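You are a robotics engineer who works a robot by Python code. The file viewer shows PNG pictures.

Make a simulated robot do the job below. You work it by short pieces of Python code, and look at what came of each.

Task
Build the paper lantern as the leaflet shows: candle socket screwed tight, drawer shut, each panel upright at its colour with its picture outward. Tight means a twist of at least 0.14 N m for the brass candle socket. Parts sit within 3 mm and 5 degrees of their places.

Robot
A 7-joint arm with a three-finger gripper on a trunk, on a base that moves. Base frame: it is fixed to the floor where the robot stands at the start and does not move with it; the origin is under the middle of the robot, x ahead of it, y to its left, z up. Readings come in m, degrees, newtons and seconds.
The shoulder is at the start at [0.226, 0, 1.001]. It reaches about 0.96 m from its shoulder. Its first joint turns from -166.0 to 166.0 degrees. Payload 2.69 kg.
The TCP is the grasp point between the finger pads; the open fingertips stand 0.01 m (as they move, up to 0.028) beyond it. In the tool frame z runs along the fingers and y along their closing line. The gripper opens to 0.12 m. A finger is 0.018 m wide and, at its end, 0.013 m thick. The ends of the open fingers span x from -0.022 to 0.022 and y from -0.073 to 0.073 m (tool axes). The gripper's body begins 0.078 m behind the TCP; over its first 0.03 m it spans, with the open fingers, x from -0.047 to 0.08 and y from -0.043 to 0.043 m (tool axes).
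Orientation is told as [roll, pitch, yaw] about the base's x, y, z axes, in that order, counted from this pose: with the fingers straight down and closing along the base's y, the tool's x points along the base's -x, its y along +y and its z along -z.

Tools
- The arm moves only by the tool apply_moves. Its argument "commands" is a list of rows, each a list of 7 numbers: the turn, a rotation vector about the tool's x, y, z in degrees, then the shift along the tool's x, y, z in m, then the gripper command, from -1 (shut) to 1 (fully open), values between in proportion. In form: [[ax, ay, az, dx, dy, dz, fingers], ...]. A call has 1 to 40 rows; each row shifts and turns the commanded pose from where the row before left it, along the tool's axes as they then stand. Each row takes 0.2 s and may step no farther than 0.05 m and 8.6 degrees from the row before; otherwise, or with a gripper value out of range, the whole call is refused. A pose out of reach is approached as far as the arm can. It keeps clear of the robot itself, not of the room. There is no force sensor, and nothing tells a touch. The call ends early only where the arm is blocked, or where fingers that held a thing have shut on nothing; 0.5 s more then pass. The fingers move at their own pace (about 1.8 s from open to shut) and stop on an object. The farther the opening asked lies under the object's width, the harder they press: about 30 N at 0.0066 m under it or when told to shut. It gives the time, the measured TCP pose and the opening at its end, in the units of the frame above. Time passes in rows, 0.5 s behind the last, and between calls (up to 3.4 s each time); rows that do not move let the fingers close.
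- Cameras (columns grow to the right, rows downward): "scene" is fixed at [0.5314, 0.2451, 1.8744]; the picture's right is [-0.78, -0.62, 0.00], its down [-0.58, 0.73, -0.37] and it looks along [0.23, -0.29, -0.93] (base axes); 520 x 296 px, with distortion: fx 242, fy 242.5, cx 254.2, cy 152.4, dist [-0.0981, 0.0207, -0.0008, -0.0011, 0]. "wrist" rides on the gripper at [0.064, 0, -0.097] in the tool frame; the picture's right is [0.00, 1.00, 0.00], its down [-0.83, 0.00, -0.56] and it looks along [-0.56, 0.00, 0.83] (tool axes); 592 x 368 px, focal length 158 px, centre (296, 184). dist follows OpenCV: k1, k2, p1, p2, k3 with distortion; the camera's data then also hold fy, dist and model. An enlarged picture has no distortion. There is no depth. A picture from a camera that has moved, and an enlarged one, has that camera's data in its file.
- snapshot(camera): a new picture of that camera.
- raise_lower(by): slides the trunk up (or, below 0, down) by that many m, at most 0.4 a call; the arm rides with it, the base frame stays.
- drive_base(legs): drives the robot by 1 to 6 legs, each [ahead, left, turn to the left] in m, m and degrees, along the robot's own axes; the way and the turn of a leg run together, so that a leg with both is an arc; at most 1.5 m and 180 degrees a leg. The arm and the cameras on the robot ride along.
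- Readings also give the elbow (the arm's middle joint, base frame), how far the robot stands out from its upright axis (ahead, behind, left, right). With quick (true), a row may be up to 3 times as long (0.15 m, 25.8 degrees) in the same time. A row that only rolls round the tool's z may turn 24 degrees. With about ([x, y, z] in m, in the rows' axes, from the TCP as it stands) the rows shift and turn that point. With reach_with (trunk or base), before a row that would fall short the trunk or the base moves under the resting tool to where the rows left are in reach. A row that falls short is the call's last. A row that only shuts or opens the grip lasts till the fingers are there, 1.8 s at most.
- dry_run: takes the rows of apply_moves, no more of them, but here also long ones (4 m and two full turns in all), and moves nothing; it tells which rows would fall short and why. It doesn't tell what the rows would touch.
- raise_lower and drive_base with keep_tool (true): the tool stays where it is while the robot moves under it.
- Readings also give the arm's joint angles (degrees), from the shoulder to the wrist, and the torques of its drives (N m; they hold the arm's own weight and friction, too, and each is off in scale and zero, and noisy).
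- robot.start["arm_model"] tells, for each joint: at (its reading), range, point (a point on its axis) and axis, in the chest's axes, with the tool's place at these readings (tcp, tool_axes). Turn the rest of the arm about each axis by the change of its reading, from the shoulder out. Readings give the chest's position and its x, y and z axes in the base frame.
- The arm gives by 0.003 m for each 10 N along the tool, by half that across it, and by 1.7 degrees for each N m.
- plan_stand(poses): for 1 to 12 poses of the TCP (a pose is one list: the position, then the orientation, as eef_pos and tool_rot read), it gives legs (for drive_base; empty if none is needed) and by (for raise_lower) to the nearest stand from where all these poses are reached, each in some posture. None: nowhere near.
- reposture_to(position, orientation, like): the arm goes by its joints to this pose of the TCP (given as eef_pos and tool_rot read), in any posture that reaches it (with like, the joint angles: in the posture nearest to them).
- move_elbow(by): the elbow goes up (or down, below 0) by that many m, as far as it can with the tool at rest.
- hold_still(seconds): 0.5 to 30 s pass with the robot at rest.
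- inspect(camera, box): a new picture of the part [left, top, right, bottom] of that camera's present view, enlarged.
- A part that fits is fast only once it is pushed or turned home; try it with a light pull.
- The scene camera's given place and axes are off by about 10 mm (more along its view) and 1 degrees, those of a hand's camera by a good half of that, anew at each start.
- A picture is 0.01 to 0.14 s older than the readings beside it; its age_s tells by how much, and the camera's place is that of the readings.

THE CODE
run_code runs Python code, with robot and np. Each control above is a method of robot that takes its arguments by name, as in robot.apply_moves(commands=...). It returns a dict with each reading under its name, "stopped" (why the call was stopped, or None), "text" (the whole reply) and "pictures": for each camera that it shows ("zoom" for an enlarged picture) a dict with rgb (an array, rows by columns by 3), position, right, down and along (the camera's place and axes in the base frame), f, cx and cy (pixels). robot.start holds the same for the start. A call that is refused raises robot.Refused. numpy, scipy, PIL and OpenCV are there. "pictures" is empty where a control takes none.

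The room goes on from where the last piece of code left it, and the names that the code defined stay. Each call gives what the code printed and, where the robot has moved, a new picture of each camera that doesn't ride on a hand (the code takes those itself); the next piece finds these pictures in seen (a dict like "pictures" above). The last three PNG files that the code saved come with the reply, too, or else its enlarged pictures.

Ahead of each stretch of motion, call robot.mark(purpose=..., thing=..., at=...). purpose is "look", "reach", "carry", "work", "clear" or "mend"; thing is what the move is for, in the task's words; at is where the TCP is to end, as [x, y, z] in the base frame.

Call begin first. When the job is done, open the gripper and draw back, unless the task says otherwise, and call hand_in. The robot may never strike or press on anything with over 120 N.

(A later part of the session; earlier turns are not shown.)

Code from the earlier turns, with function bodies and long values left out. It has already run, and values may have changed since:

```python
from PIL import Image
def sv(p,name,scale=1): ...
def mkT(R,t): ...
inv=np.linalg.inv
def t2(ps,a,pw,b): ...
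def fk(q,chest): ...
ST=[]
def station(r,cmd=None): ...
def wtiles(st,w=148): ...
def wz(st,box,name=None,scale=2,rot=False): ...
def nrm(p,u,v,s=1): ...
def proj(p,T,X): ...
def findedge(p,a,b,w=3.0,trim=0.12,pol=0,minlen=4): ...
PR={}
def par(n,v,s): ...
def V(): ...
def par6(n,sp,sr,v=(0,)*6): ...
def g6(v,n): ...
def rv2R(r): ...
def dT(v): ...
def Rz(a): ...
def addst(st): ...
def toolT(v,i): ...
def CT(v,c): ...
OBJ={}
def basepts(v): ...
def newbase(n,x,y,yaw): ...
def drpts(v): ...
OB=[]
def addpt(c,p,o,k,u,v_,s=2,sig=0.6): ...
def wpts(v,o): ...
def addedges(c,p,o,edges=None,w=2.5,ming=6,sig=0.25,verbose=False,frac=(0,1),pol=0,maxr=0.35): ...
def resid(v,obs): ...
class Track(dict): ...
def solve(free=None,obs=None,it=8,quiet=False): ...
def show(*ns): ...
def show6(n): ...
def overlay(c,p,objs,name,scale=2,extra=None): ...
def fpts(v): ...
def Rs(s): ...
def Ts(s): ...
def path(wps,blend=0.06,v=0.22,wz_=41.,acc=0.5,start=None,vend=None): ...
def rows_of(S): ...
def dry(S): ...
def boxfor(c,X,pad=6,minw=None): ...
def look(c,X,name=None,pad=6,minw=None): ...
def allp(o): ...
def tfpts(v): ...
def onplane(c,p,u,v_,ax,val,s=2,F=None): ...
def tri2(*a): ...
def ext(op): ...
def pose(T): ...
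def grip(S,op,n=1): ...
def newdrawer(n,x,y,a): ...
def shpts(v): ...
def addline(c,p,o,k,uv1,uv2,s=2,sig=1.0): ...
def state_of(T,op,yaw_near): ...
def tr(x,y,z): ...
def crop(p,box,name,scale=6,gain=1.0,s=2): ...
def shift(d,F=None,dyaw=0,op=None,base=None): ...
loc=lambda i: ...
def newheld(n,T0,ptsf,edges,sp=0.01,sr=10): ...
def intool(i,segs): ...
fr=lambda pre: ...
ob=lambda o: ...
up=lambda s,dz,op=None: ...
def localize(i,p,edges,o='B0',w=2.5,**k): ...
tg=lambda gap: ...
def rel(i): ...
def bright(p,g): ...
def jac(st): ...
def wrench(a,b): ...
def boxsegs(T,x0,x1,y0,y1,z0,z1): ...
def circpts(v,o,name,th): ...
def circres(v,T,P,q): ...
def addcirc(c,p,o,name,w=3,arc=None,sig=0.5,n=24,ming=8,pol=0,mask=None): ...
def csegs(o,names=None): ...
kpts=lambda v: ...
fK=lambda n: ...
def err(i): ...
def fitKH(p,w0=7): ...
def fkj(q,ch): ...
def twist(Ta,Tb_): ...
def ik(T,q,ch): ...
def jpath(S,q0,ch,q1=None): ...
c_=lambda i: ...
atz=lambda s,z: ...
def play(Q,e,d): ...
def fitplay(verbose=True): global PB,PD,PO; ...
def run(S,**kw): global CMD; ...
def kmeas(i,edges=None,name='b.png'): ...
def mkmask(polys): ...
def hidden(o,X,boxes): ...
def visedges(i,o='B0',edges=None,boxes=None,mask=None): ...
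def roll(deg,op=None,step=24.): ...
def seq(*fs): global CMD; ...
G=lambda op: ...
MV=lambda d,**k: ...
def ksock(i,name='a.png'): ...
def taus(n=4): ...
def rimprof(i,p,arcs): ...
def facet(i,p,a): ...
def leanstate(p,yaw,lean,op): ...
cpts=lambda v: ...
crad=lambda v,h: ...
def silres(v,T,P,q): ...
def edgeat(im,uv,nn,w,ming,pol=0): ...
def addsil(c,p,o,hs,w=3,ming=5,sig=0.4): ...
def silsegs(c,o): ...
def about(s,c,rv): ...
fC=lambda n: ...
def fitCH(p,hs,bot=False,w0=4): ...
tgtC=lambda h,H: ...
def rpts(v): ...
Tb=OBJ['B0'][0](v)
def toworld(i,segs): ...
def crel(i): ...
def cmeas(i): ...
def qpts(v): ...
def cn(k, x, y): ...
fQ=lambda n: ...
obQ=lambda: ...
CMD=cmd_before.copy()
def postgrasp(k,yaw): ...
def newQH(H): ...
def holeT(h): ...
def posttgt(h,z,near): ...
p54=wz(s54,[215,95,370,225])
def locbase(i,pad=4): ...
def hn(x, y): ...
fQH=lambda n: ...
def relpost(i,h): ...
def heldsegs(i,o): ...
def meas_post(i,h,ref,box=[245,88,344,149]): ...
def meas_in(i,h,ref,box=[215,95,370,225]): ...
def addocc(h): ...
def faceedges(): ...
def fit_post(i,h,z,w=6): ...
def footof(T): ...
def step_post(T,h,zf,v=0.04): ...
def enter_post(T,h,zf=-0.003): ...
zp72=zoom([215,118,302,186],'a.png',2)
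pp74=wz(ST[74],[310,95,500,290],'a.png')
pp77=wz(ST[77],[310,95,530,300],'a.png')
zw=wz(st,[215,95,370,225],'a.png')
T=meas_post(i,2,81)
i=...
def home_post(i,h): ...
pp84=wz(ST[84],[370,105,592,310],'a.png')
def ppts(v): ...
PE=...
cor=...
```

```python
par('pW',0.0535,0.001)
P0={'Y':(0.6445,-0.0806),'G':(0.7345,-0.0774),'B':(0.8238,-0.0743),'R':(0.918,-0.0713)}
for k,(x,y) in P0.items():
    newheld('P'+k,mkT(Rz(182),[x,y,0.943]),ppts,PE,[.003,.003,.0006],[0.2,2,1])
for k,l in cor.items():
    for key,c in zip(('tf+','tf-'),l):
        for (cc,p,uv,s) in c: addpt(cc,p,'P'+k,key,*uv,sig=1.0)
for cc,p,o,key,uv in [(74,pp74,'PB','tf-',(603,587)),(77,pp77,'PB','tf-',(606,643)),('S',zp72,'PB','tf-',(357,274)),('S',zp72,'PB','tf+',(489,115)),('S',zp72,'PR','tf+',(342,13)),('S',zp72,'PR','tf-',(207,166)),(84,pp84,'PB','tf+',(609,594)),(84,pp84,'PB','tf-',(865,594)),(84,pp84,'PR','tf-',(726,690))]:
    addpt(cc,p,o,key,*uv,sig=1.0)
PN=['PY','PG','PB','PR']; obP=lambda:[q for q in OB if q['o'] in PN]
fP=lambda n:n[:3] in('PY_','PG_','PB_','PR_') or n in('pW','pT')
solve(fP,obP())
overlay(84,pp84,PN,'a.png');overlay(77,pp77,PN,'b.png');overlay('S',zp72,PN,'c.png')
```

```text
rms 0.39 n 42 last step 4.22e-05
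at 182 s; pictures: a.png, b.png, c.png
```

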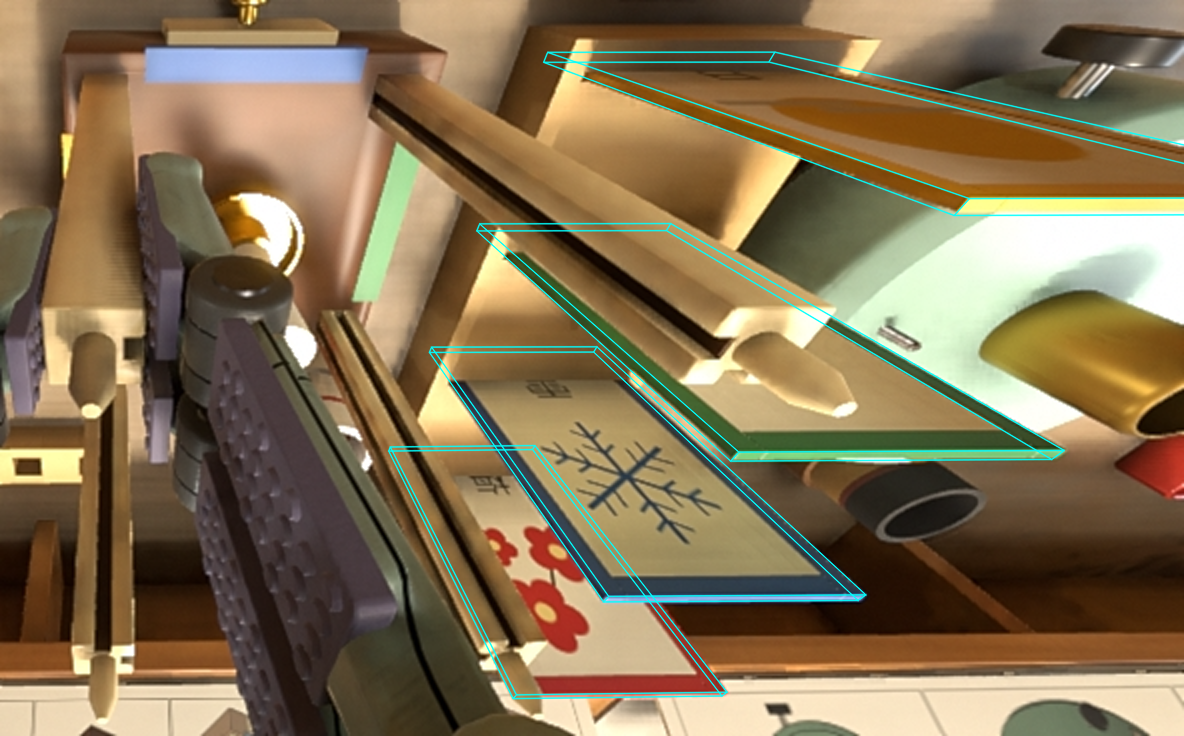

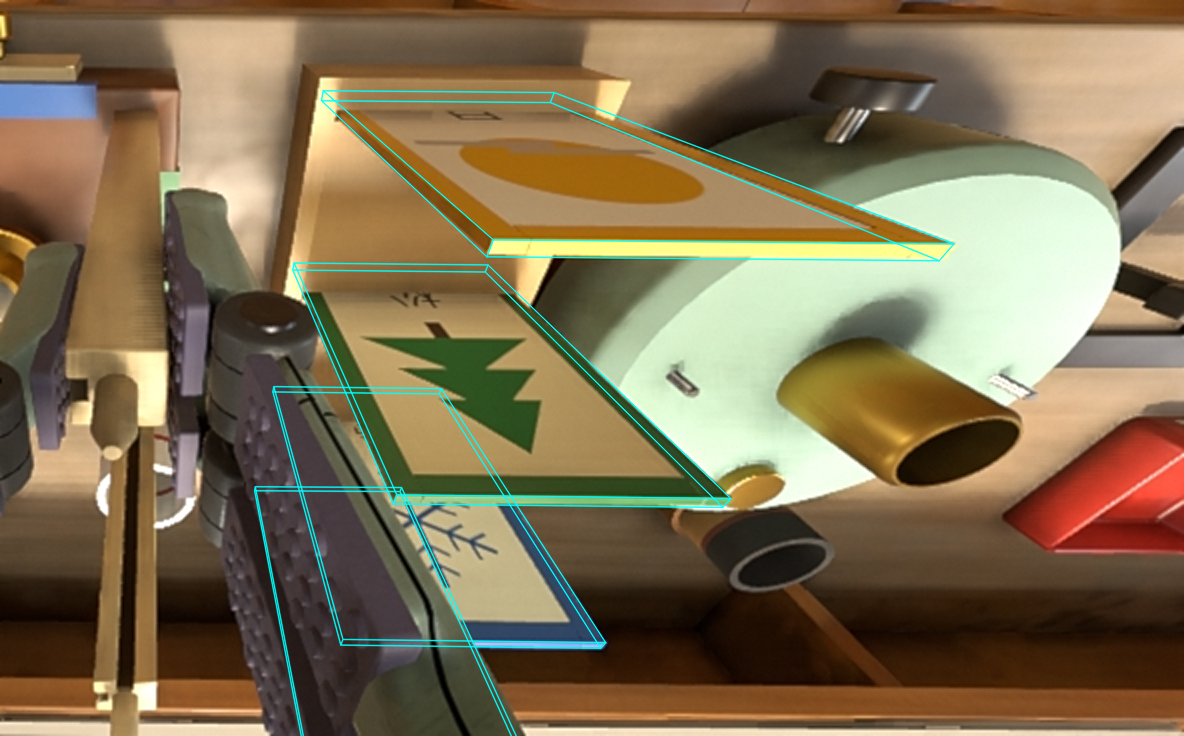

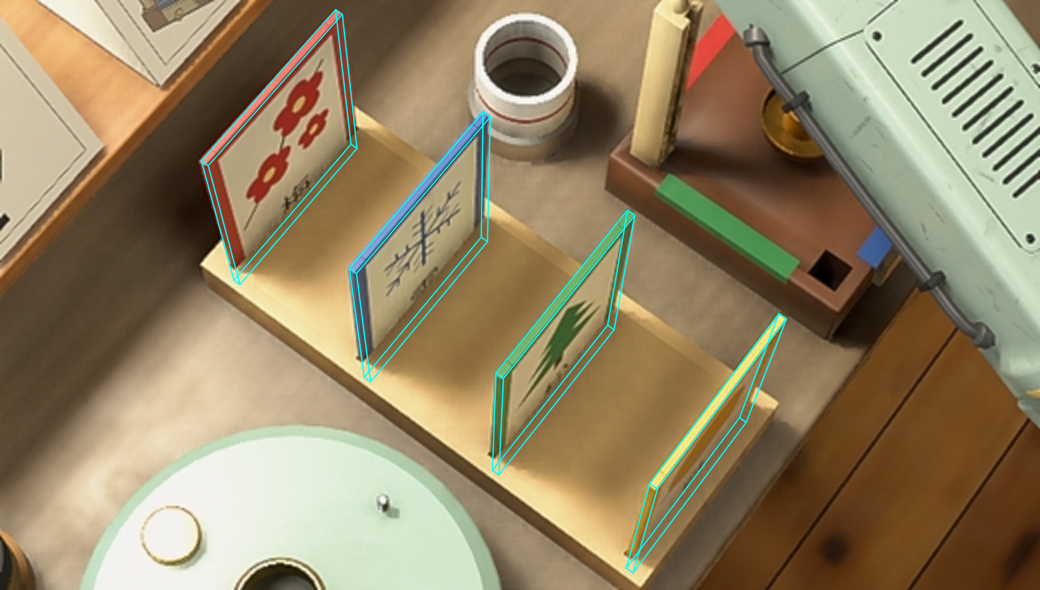

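```python
for k,a in dict(Y=1,G=1,B=1,R=-0.7).items(): PR[f'P{k}_4'][0]=np.radians(a)
PR['pT'][0]=0.002
sil=[('tk+','bk+',(0.05,0.8)),('tf-','bf-',(0.05,0.8)),('tf-','tf+',(0.1,0.9)),('tk-','tk+',(0.1,0.9))]
silS=[('tf+','bf+',(0.05,0.8)),('tk-','bk-',(0.05,0.8)),('tk-','tk+',(0.1,0.9))]
for w in (2,1.25):
    for c,p,os in [(74,pp74,'YG'),(77,pp77,'YG'),(84,pp84,'B')]:
        for k in os: print(c,k,addedges(c,p,'P'+k,sil,w=w),end='; ')
    print(addedges(84,pp84,'PY',sil[:1],w=w),addedges(84,pp84,'PG',[sil[0]]+sil[2:],w=w),addedges(84,pp84,'PR',[('tf-','bf-',(0.02,0.25))],w=w))
    for k in 'YGBR': print(k,addedges('S',zp72,'P'+k,silS,w=w,sig=0.4),end='; ')
    solve(fP,obP())
for o in PN: print(o,pose(OBJ[o][0](V())@np.diag([-1,1,-1,1])),np.degrees(g6(V(),o+'_')[3:]))
print(V()['pW'],V()['pT'])
overlay(84,pp84,PN,'a.png');overlay(77,pp77,PN,'b.png');overlay(54,p54,PN,'c.png')
```

```text
74 Y 4; 74 G 3; 77 Y 4; 77 G 4; 84 B 4; 1 2 1
Y 3; G 3; B 3; R 3; rms 0.71 n 112 last step 0.0118
74 Y 4; 74 G 3; 77 Y 4; 77 G 4; 84 B 4; 1 2 1
Y 3; G 3; B 3; R 3; rms 0.65 n 112 last step 0.00091
PY (array([ 0.6444, -0.08  ,  0.9429]), array([   0.09,    0.63, -178.09])) [ 0.0875  0.6323 -0.0919]
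PG (array([ 0.7343, -0.0771,  0.9429]), array([   0.04,    0.73, -178.2 ])) [ 0.043   0.7319 -0.1968]
PB (array([ 0.8241, -0.0737,  0.943 ]), array([   0.  ,    0.92, -178.14])) [ 0.0024  0.9234 -0.1361]
PR (array([ 0.9189, -0.0705,  0.9427]), array([  -0.03,   -1.2 , -178.22])) [-0.0354 -1.2038 -0.2165]
0.05360485030639607 0.0019870044452919553
at 182 s; pictures: a.png, b.png, c.png
```

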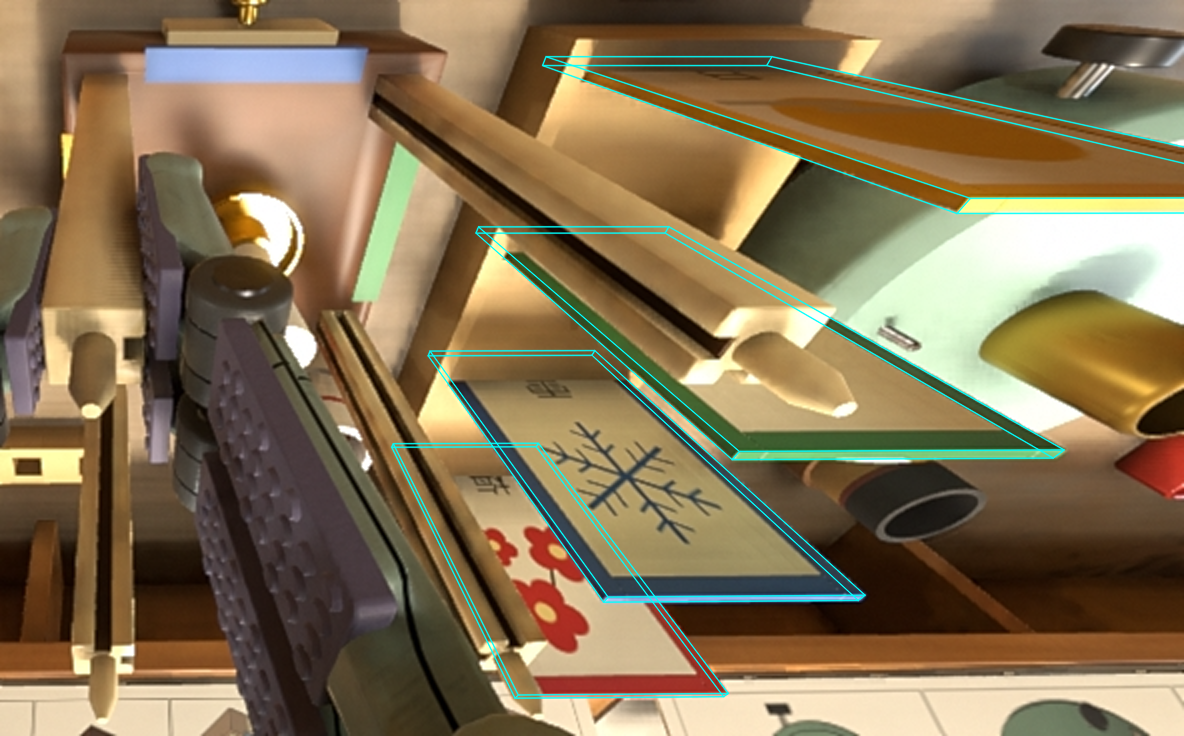

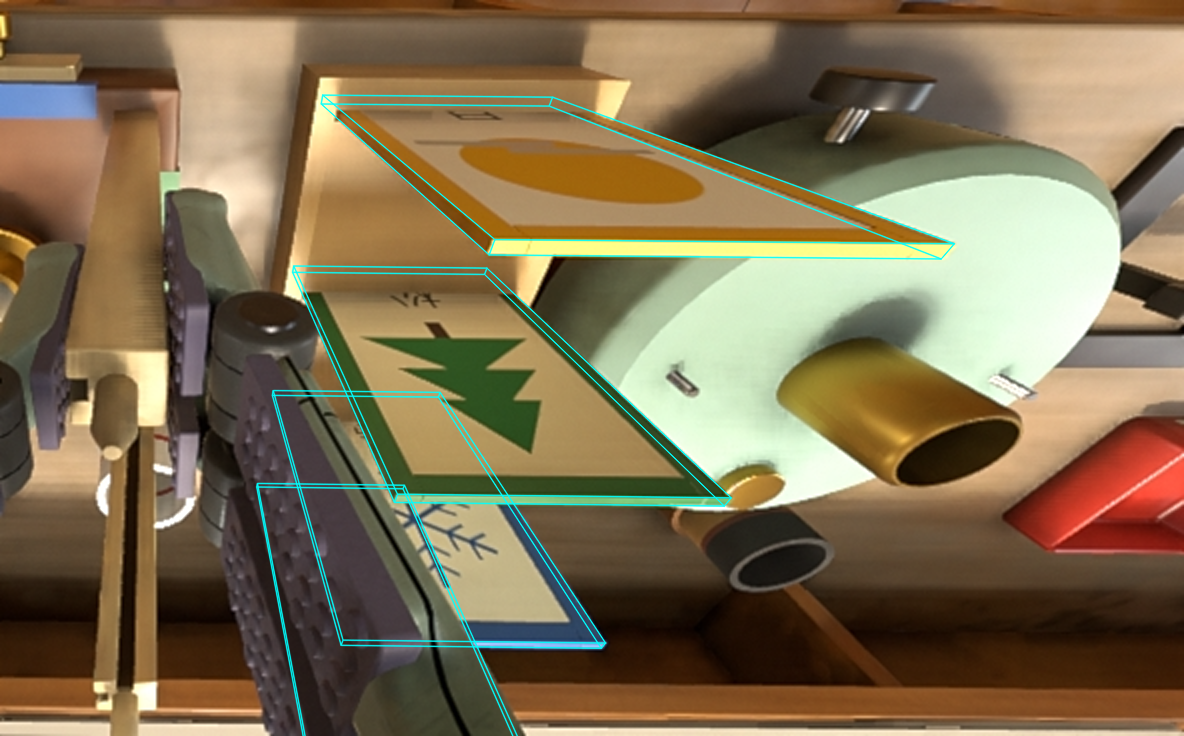

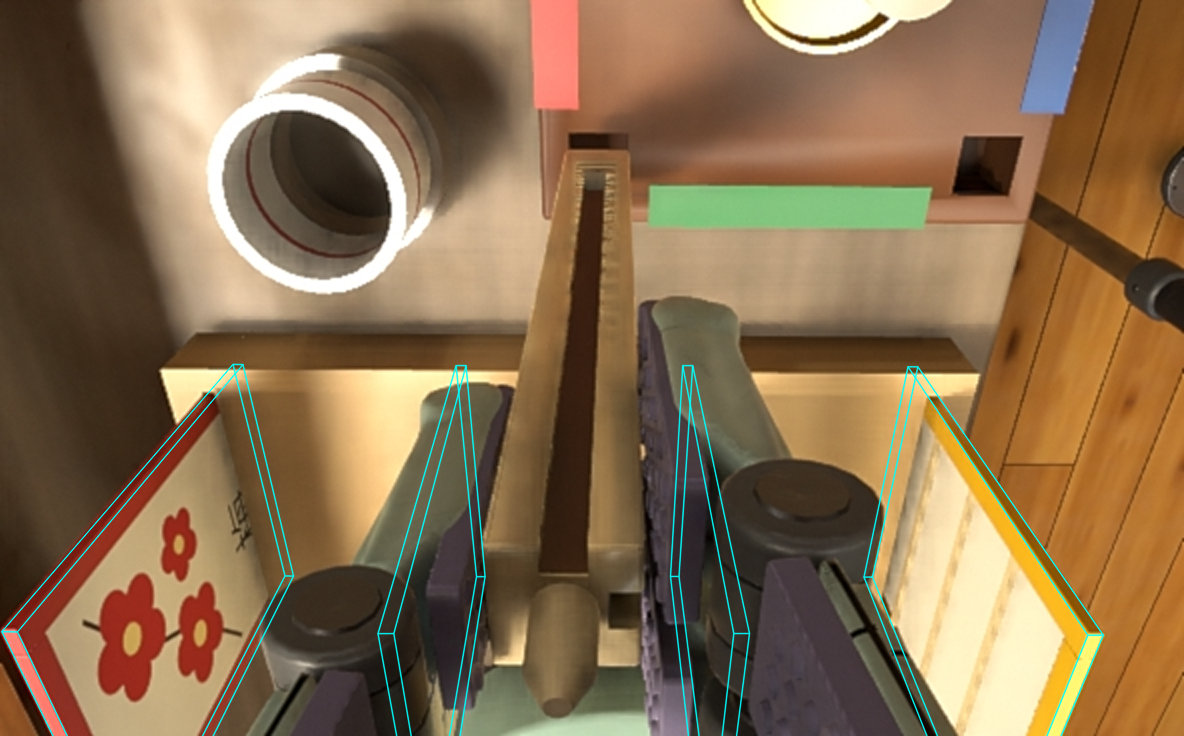

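```python
robot.mark(purpose='clear',thing='post',at=[float(CMD[0]),float(CMD[1]),float(CMD[2]+0.038)])
st=run(seq(MV([0,0,0.004]),G(0.036))); addocc(2)
r=robot.raise_lower(by=0.034); print(r['text'])
```

```text
st 85 t 183.2 stop None pos [0.6611, -0.3389, 0.9725] rot [0.2, -0.4, 1.7] | cam-> [ 0.6623 -0.3385  0.9728] [ 0.31 -0.19  1.82] open 0.0363
   q [-38.2, 107.3, 58.3, 131.9, 55.8, 100.4, 76.6] tau [-0.71, 12.0, -8.65, -4.54, 0.03, 0.12, -0.17] elbow [0.7029, 0.0102, 1.1266] trunk 0.035
   cmd [ 0.66   -0.34    0.971   1.7169 -0.0203 -0.2018  0.036 ]
t: 184.2
eef_pos: [0.6606, -0.3392, 1.0071]
tool_rot: [0.2, -0.4, 1.7]
opening: 0.0363
joint angles: [-38.3, 107.5, 58.3, 131.9, 55.6, 100.2, 76.7]
joint torques: [-0.29, 11.04, -8.74, -4.91, 0.04, 0.23, -0.21]
elbow: [0.7016, 0.0116, 1.1596]
trunk travel left (down, up): [-0.612, 0.001]
robot x, y, heading: [0.1922, -0.1754, -0.1]
stands out: [0.581, 0.306, 0.306, 0.306]
chest position: [0.3184, -0.1755, 1.0348]
chest axes: [[1.0, -0.0003, -0.0001], [0.0003, 1.0, 0.0], [0.0001, 0.0, 1.0]]
at 184 s; pictures: scene
```

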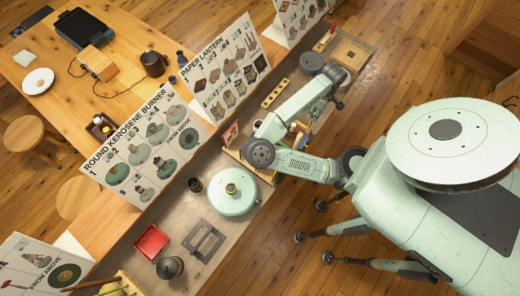

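```python
CMD[2]+=0.034
def pangrasp(k,yaw):
    T=OBJ['P'+k][0](V()); c=(T@np.r_[0,0,-0.012,1])[:3]; a=np.degrees(np.arctan2(T[1,0],T[0,0]))%360-180
    return np.r_[c[0]-0.0003,c[1],0.9429-0.005-0.002,yaw+a,0,0,0.024]
e=pangrasp('B',90); e[3]+=0.1; print(e)
m=shift([-0.03,-0.05,0.108],base=e)
S=path([shift([0,0,0.05]),m,up(e,0.06),e],blend=[0.02,0.04,0.02,0.02]); dry(S); print(S[:,:4])
robot.mark(purpose='reach',thing='blue panel',at=[float(x) for x in e[:3]])
st=run(S); i=st['i']
z=wz(st,[190,60,400,230],'b.png'); overlay(i,z,PN,'c.png'); sv(st['w'],'a.png',2)
```

```text
[ 0.824  -0.0737  0.9359 91.9639  0.      0.      0.024 ]
17 rows: every row is in reach
[[ 0.66   -0.34    1.005   1.7169]
 [ 0.66   -0.34    1.0145  1.7169]
 [ 0.6606 -0.3391  1.0431  2.098 ]
 [ 0.672  -0.3206  1.054   9.8214]
 [ 0.6839 -0.3014  1.053  17.8402]
 [ 0.6959 -0.2822  1.052  25.8589]
 [ 0.7078 -0.263   1.051  33.8776]
 [ 0.7197 -0.2437  1.05   41.8963]
 [ 0.7316 -0.2245  1.0491 49.915 ]
 [ 0.7435 -0.2053  1.0481 57.9337]
 [ 0.7554 -0.1861  1.0471 65.9525]
 [ 0.7673 -0.1669  1.0461 73.9712]
 [ 0.7796 -0.147   1.0445 81.9899]
 [ 0.7966 -0.1193  1.0351 89.8697]
 [ 0.8148 -0.0891  1.0106 91.9639]
 [ 0.824  -0.0737  0.9742 91.9639]
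 [ 0.824  -0.0737  0.9455 91.9639]
 [ 0.824  -0.0737  0.9359 91.9639]]
st 86 t 187.9 stop None pos [0.8246, -0.0736, 0.9398] rot [0.0, 0.0, 92.0] | cam-> [ 0.824  -0.0724  0.9391] [ 0.01 -0.1  92.16] open 0.0239
   q [-74.5, 103.1, 76.3, 116.0, 72.1, 96.2, 44.0] tau [-0.87, 14.49, -11.54, -2.4, 0.08, 0.07, -0.13] elbow [0.5433, 0.1534, 1.1245] trunk 0.001
   cmd [ 0.824  -0.0737  0.9359 91.9639  0.      0.      0.024 ]
at 188 s; pictures: scene, b.png, c.png, a.png
```

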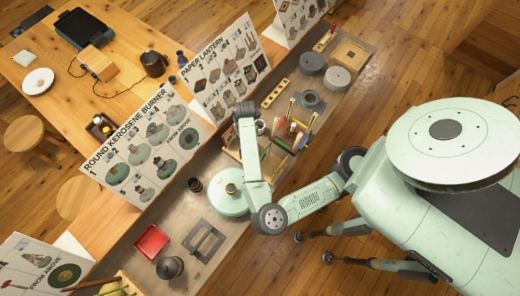

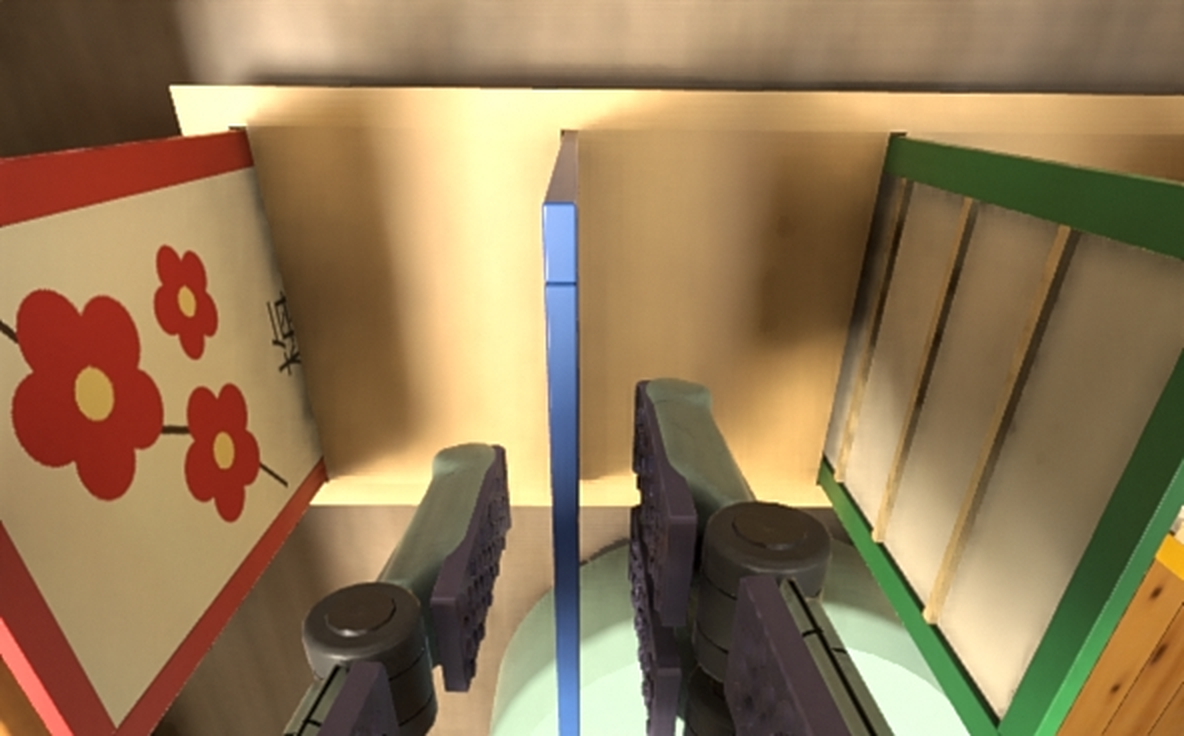

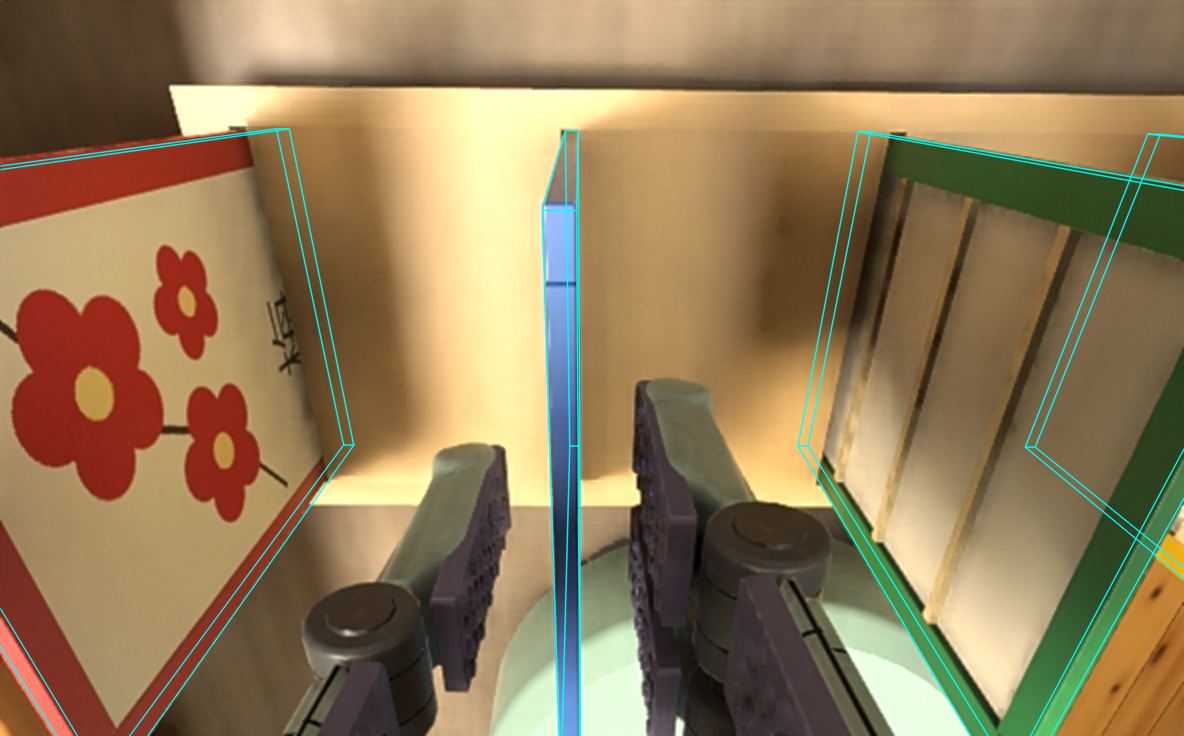

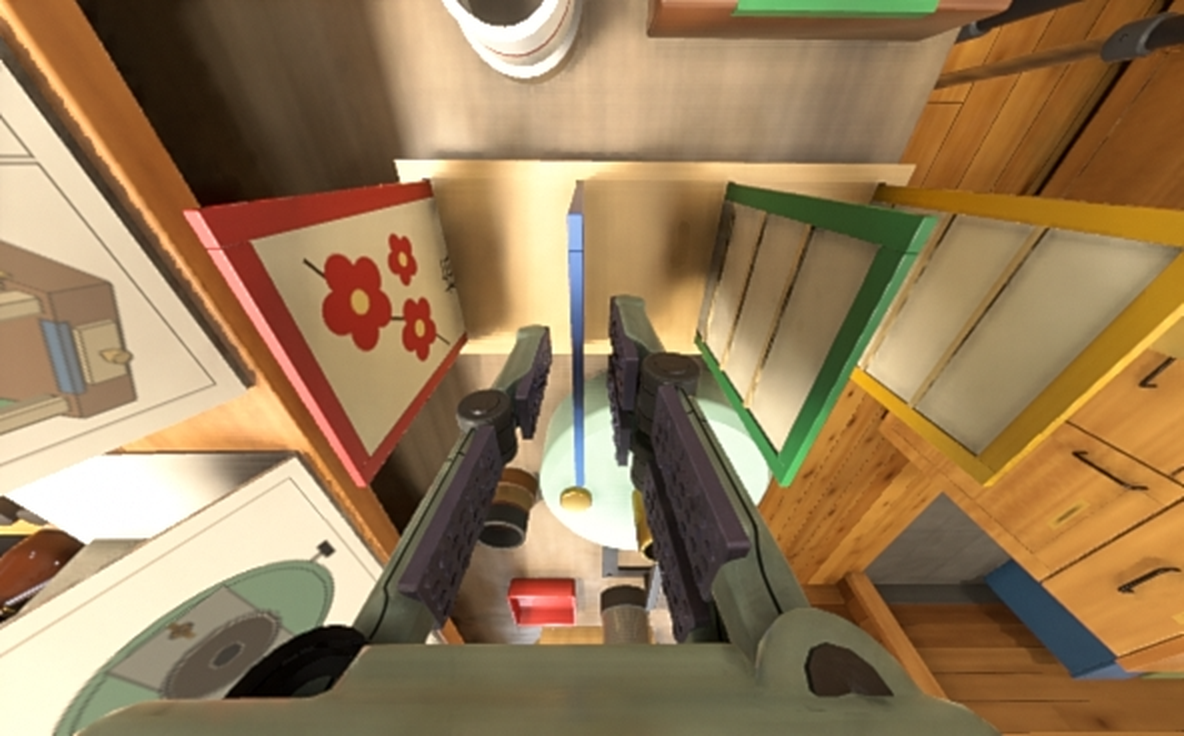

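```python
z86=z
st=run(seq(MV([0,-0.001,-0.001],op=0.018),G(0.0))); i=st['i']
z87=wz(st,[190,80,400,250],'b.png')
H=inv(toolT(V(),i))@OBJ['PB'][0](V()); print(H)
def newPH(H):
    a=np.degrees(np.arctan2(H[1,0],H[0,0])); a=90*np.round(a/90); R=Rz(a)@np.diag([1.,-1,-1])
    newheld('PH',mkT(R,[H[0,3],0,H[2,3]]),ppts,PE,[.001,.0015,.0007],[0.7,1.5,0.7]); OB[:]=[q for q in OB if q['o']!='PH']
newPH(H); overlay('T',z87,['PH'],'c.png')
```

```text
st 87 t 188.7 stop None pos [0.8253, -0.073, 0.938] rot [-0.1, 0.0, 92.0] | cam-> [ 0.825  -0.072   0.9383] [ 0.04 -0.09 92.08] open 0.0039
   q [-74.4, 103.0, 76.4, 116.1, 72.2, 96.1, 43.9] tau [-0.43, 14.24, -11.42, -2.64, -0.04, 0.2, -0.18] elbow [0.5457, 0.1499, 1.1251] trunk 0.001
   cmd [ 0.824  -0.0747  0.9349 91.9639  0.      0.      0.    ]
[[-0.0028  1.     -0.0006  0.0012]
 [ 0.9999  0.0028  0.0151  0.0011]
 [ 0.0151 -0.0005 -0.9999 -0.0048]
 [ 0.      0.      0.      1.    ]]
at 189 s; pictures: scene, b.png, c.png
```

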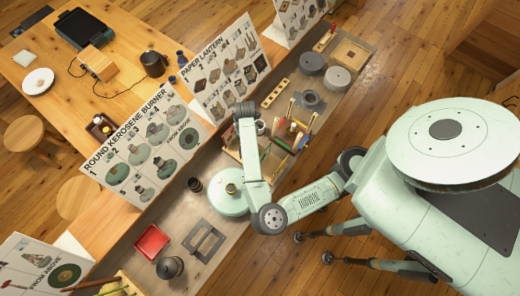

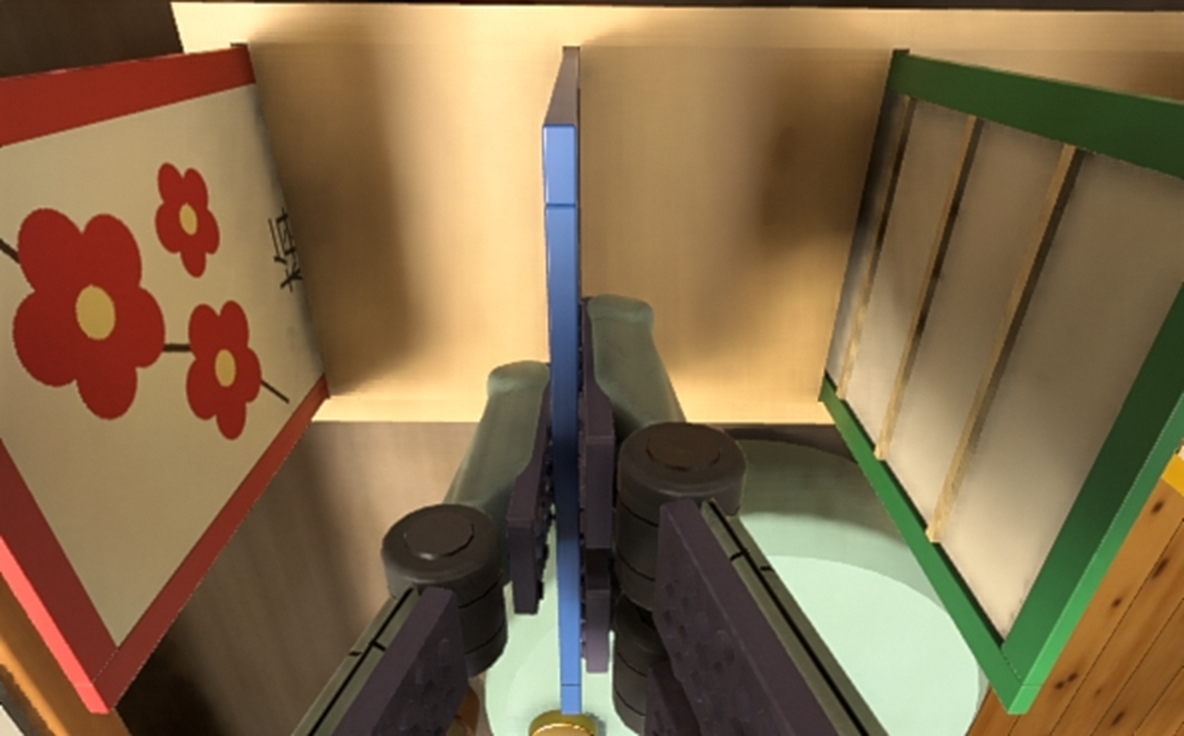

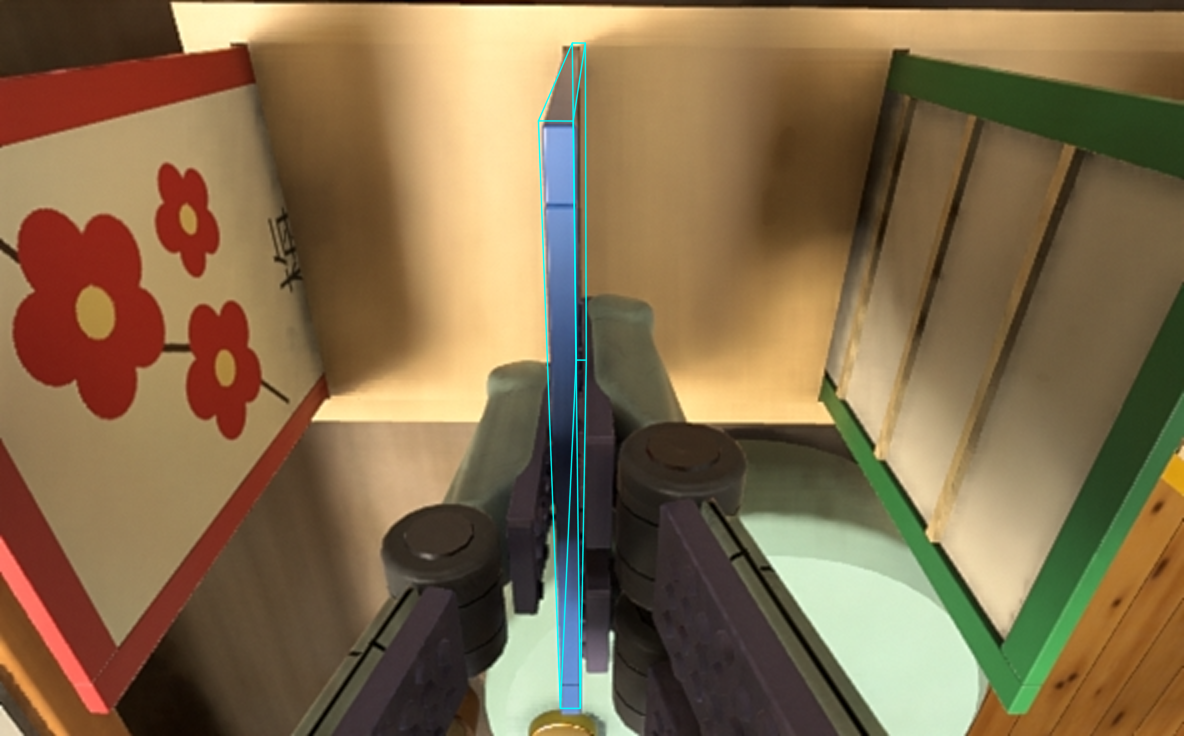

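```python
SL={'R':0,'G':90,'B':180,'Y':-90}
slotT=lambda k:Tb@mkT(Rz(SL[k]),[0,0,0])@tr(0.060,0,0)
def pantgt(k,zb,near,T=None): return state_of((slotT(k) if T is None else T)@tr(0,0,zb+V()['pH'])@inv(OBJ['PH'][0](V())),0.0,near)
e=pantgt('B',0.181,92)-np.r_[0.0005,0.001,0.003,0.1,0,0,0]; print(e)
a=CMD.copy(); a[2]=e[2]+0.004
S=path([up(CMD,0.04),a,up(e,0.010),e],blend=[0.01,0.045,0.008,0.01],v=[0.1,0.22,0.22,0.06]); dry(S); print(S[:,:4])
```

```text
[ 0.6575 -0.2794  1.1564 91.7506  0.      0.      0.    ]
14 rows: every row is in reach
[[ 0.824  -0.0747  0.9349 91.9639]
 [ 0.824  -0.0747  0.9446 91.9639]
 [ 0.824  -0.0747  0.9642 91.9639]
 [ 0.824  -0.0747  0.9929 91.9639]
 [ 0.824  -0.0747  1.0356 91.9639]
 [ 0.824  -0.0747  1.0788 91.9639]
 [ 0.8239 -0.0749  1.1221 91.9637]
 [ 0.8101 -0.0918  1.1569 91.9461]
 [ 0.7832 -0.1249  1.1619 91.9116]
 [ 0.7559 -0.1585  1.1629 91.8766]
 [ 0.7286 -0.192   1.1639 91.8416]
 [ 0.7013 -0.2256  1.1649 91.8067]
 [ 0.6749 -0.258   1.1658 91.7728]
 [ 0.6585 -0.2782  1.1648 91.7518]
 [ 0.6575 -0.2794  1.1564 91.7506]]
at 189 s; pictures: scene
```

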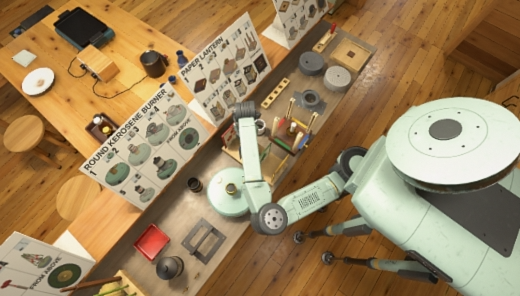

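```python
robot.mark(purpose='carry',thing='blue panel',at=[float(x) for x in e[:3]])
st=run(S); i=st['i']
def wpts_(v):
    P=qpts(v)
    for a,x in(('-',-1),('+',1)):
        P['gxd'+a]=np.array([v['qW']-v['qD'],x*v['qG'],0]);P['gyd'+a]=np.array([x*v['qG'],v['qW']-v['qD'],0])
    return P
par('qD',0.0034,0.001)
WE=[('t--','t-+'),('t--','t+-'),('t-+','gyt-'),('gyt+','t++'),('t+-','gxt-'),('gxt+','t++'),('gxt-','gxd-'),('gxt+','gxd+'),('gxd-','gxd+'),('gyt-','gyd-'),('gyt+','gyd+'),('gyd-','gyd+')]
for h in range(4): newheld(f'W{h}',holeT(h)@tr(0,0,0.1603),wpts_,WE,[.001,.001,.0003],[0.05,0.05,0.7])
WN=[f'W{h}' for h in range(4)]
sv(st['w'],'a.png',2); zt_=wz(st,[190,80,400,250],'b.png'); overlay(i,zt_,['B0']+WN,'c.png',extra=heldsegs(i,'PH'))
```

```text
st 88 t 191.9 stop None pos [0.6586, -0.2784, 1.1616] rot [-0.1, 0.0, 92.1] | cam-> [ 0.6579 -0.2777  1.1606] [-0.06  0.02 92.2 ] open 0.0039
   q [-56.2, 123.4, 42.9, 115.1, 36.8, 108.7, 4.7] tau [-0.6, 8.4, -6.79, -5.81, 0.01, 0.1, -0.11] elbow [0.598, 0.0485, 1.2555] trunk 0.001
   cmd [ 0.6575 -0.2794  1.1564 91.7506  0.      0.      0.    ]
at 192 s; pictures: scene, a.png, b.png, c.png
```

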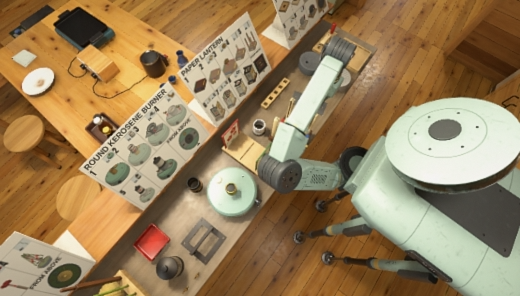

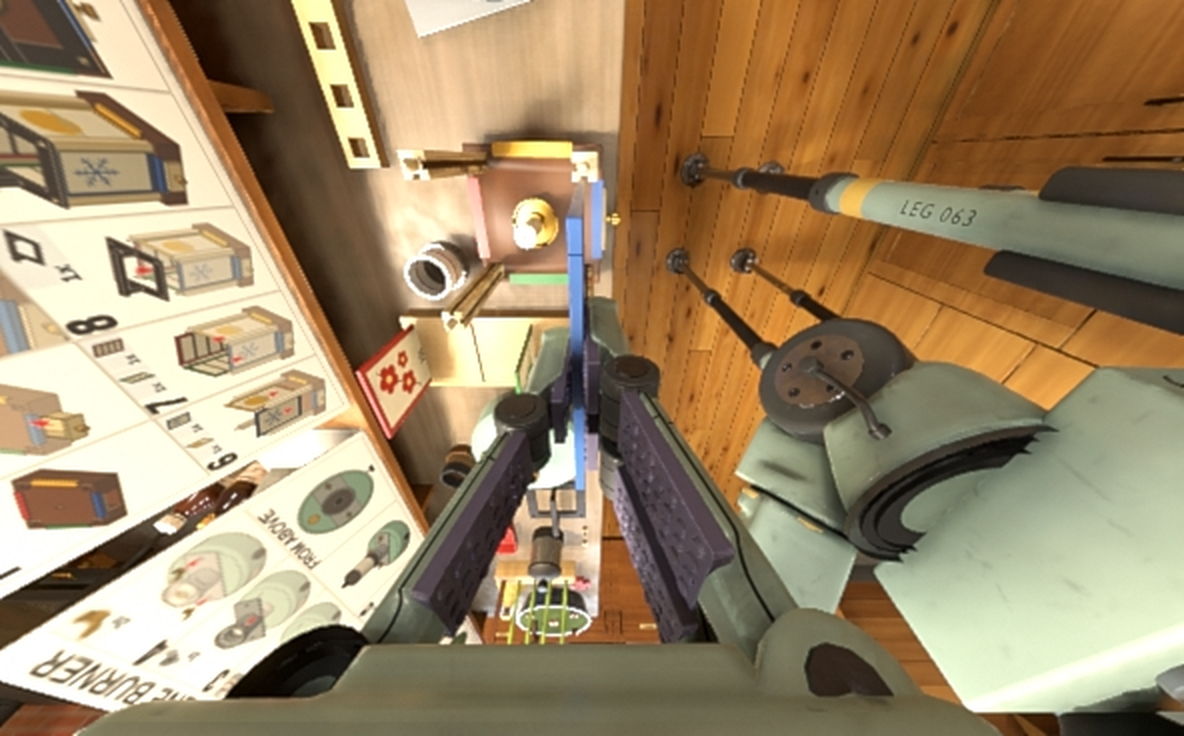

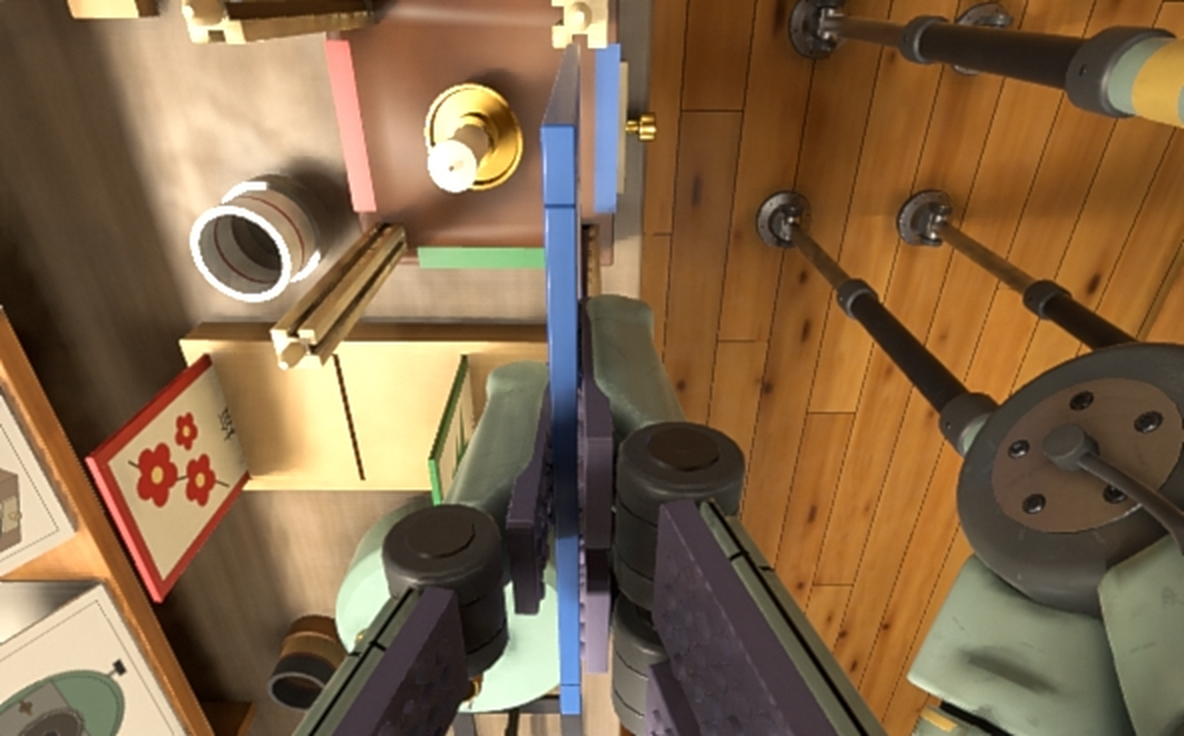

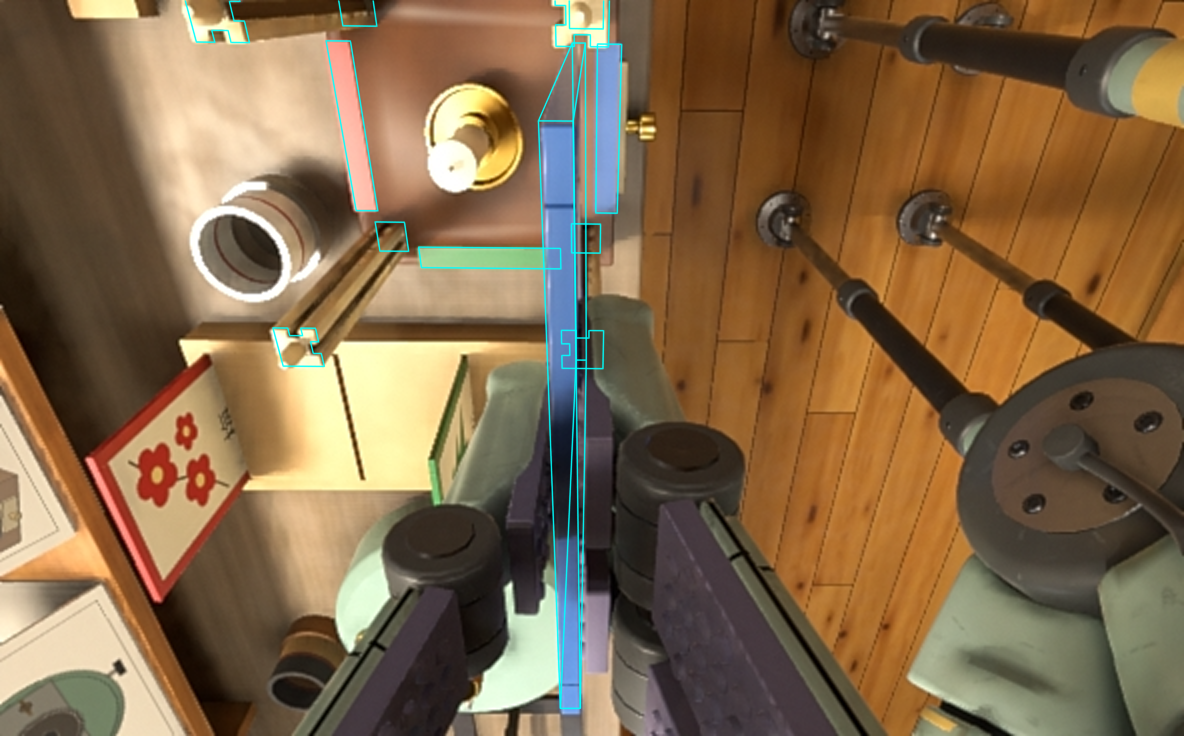

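```python
zn=wz(st,[240,66,339,127],'a.png'); zb=wz(st,[185,62,325,172],'b.png')
P=wpts(V(),'W1'); zs=look('S',np.array([P['top'],wpts(V(),'W2')['top']]),'c.png',pad=12)
```

```text
at 192 s; pictures: a.png, b.png, c.png
```

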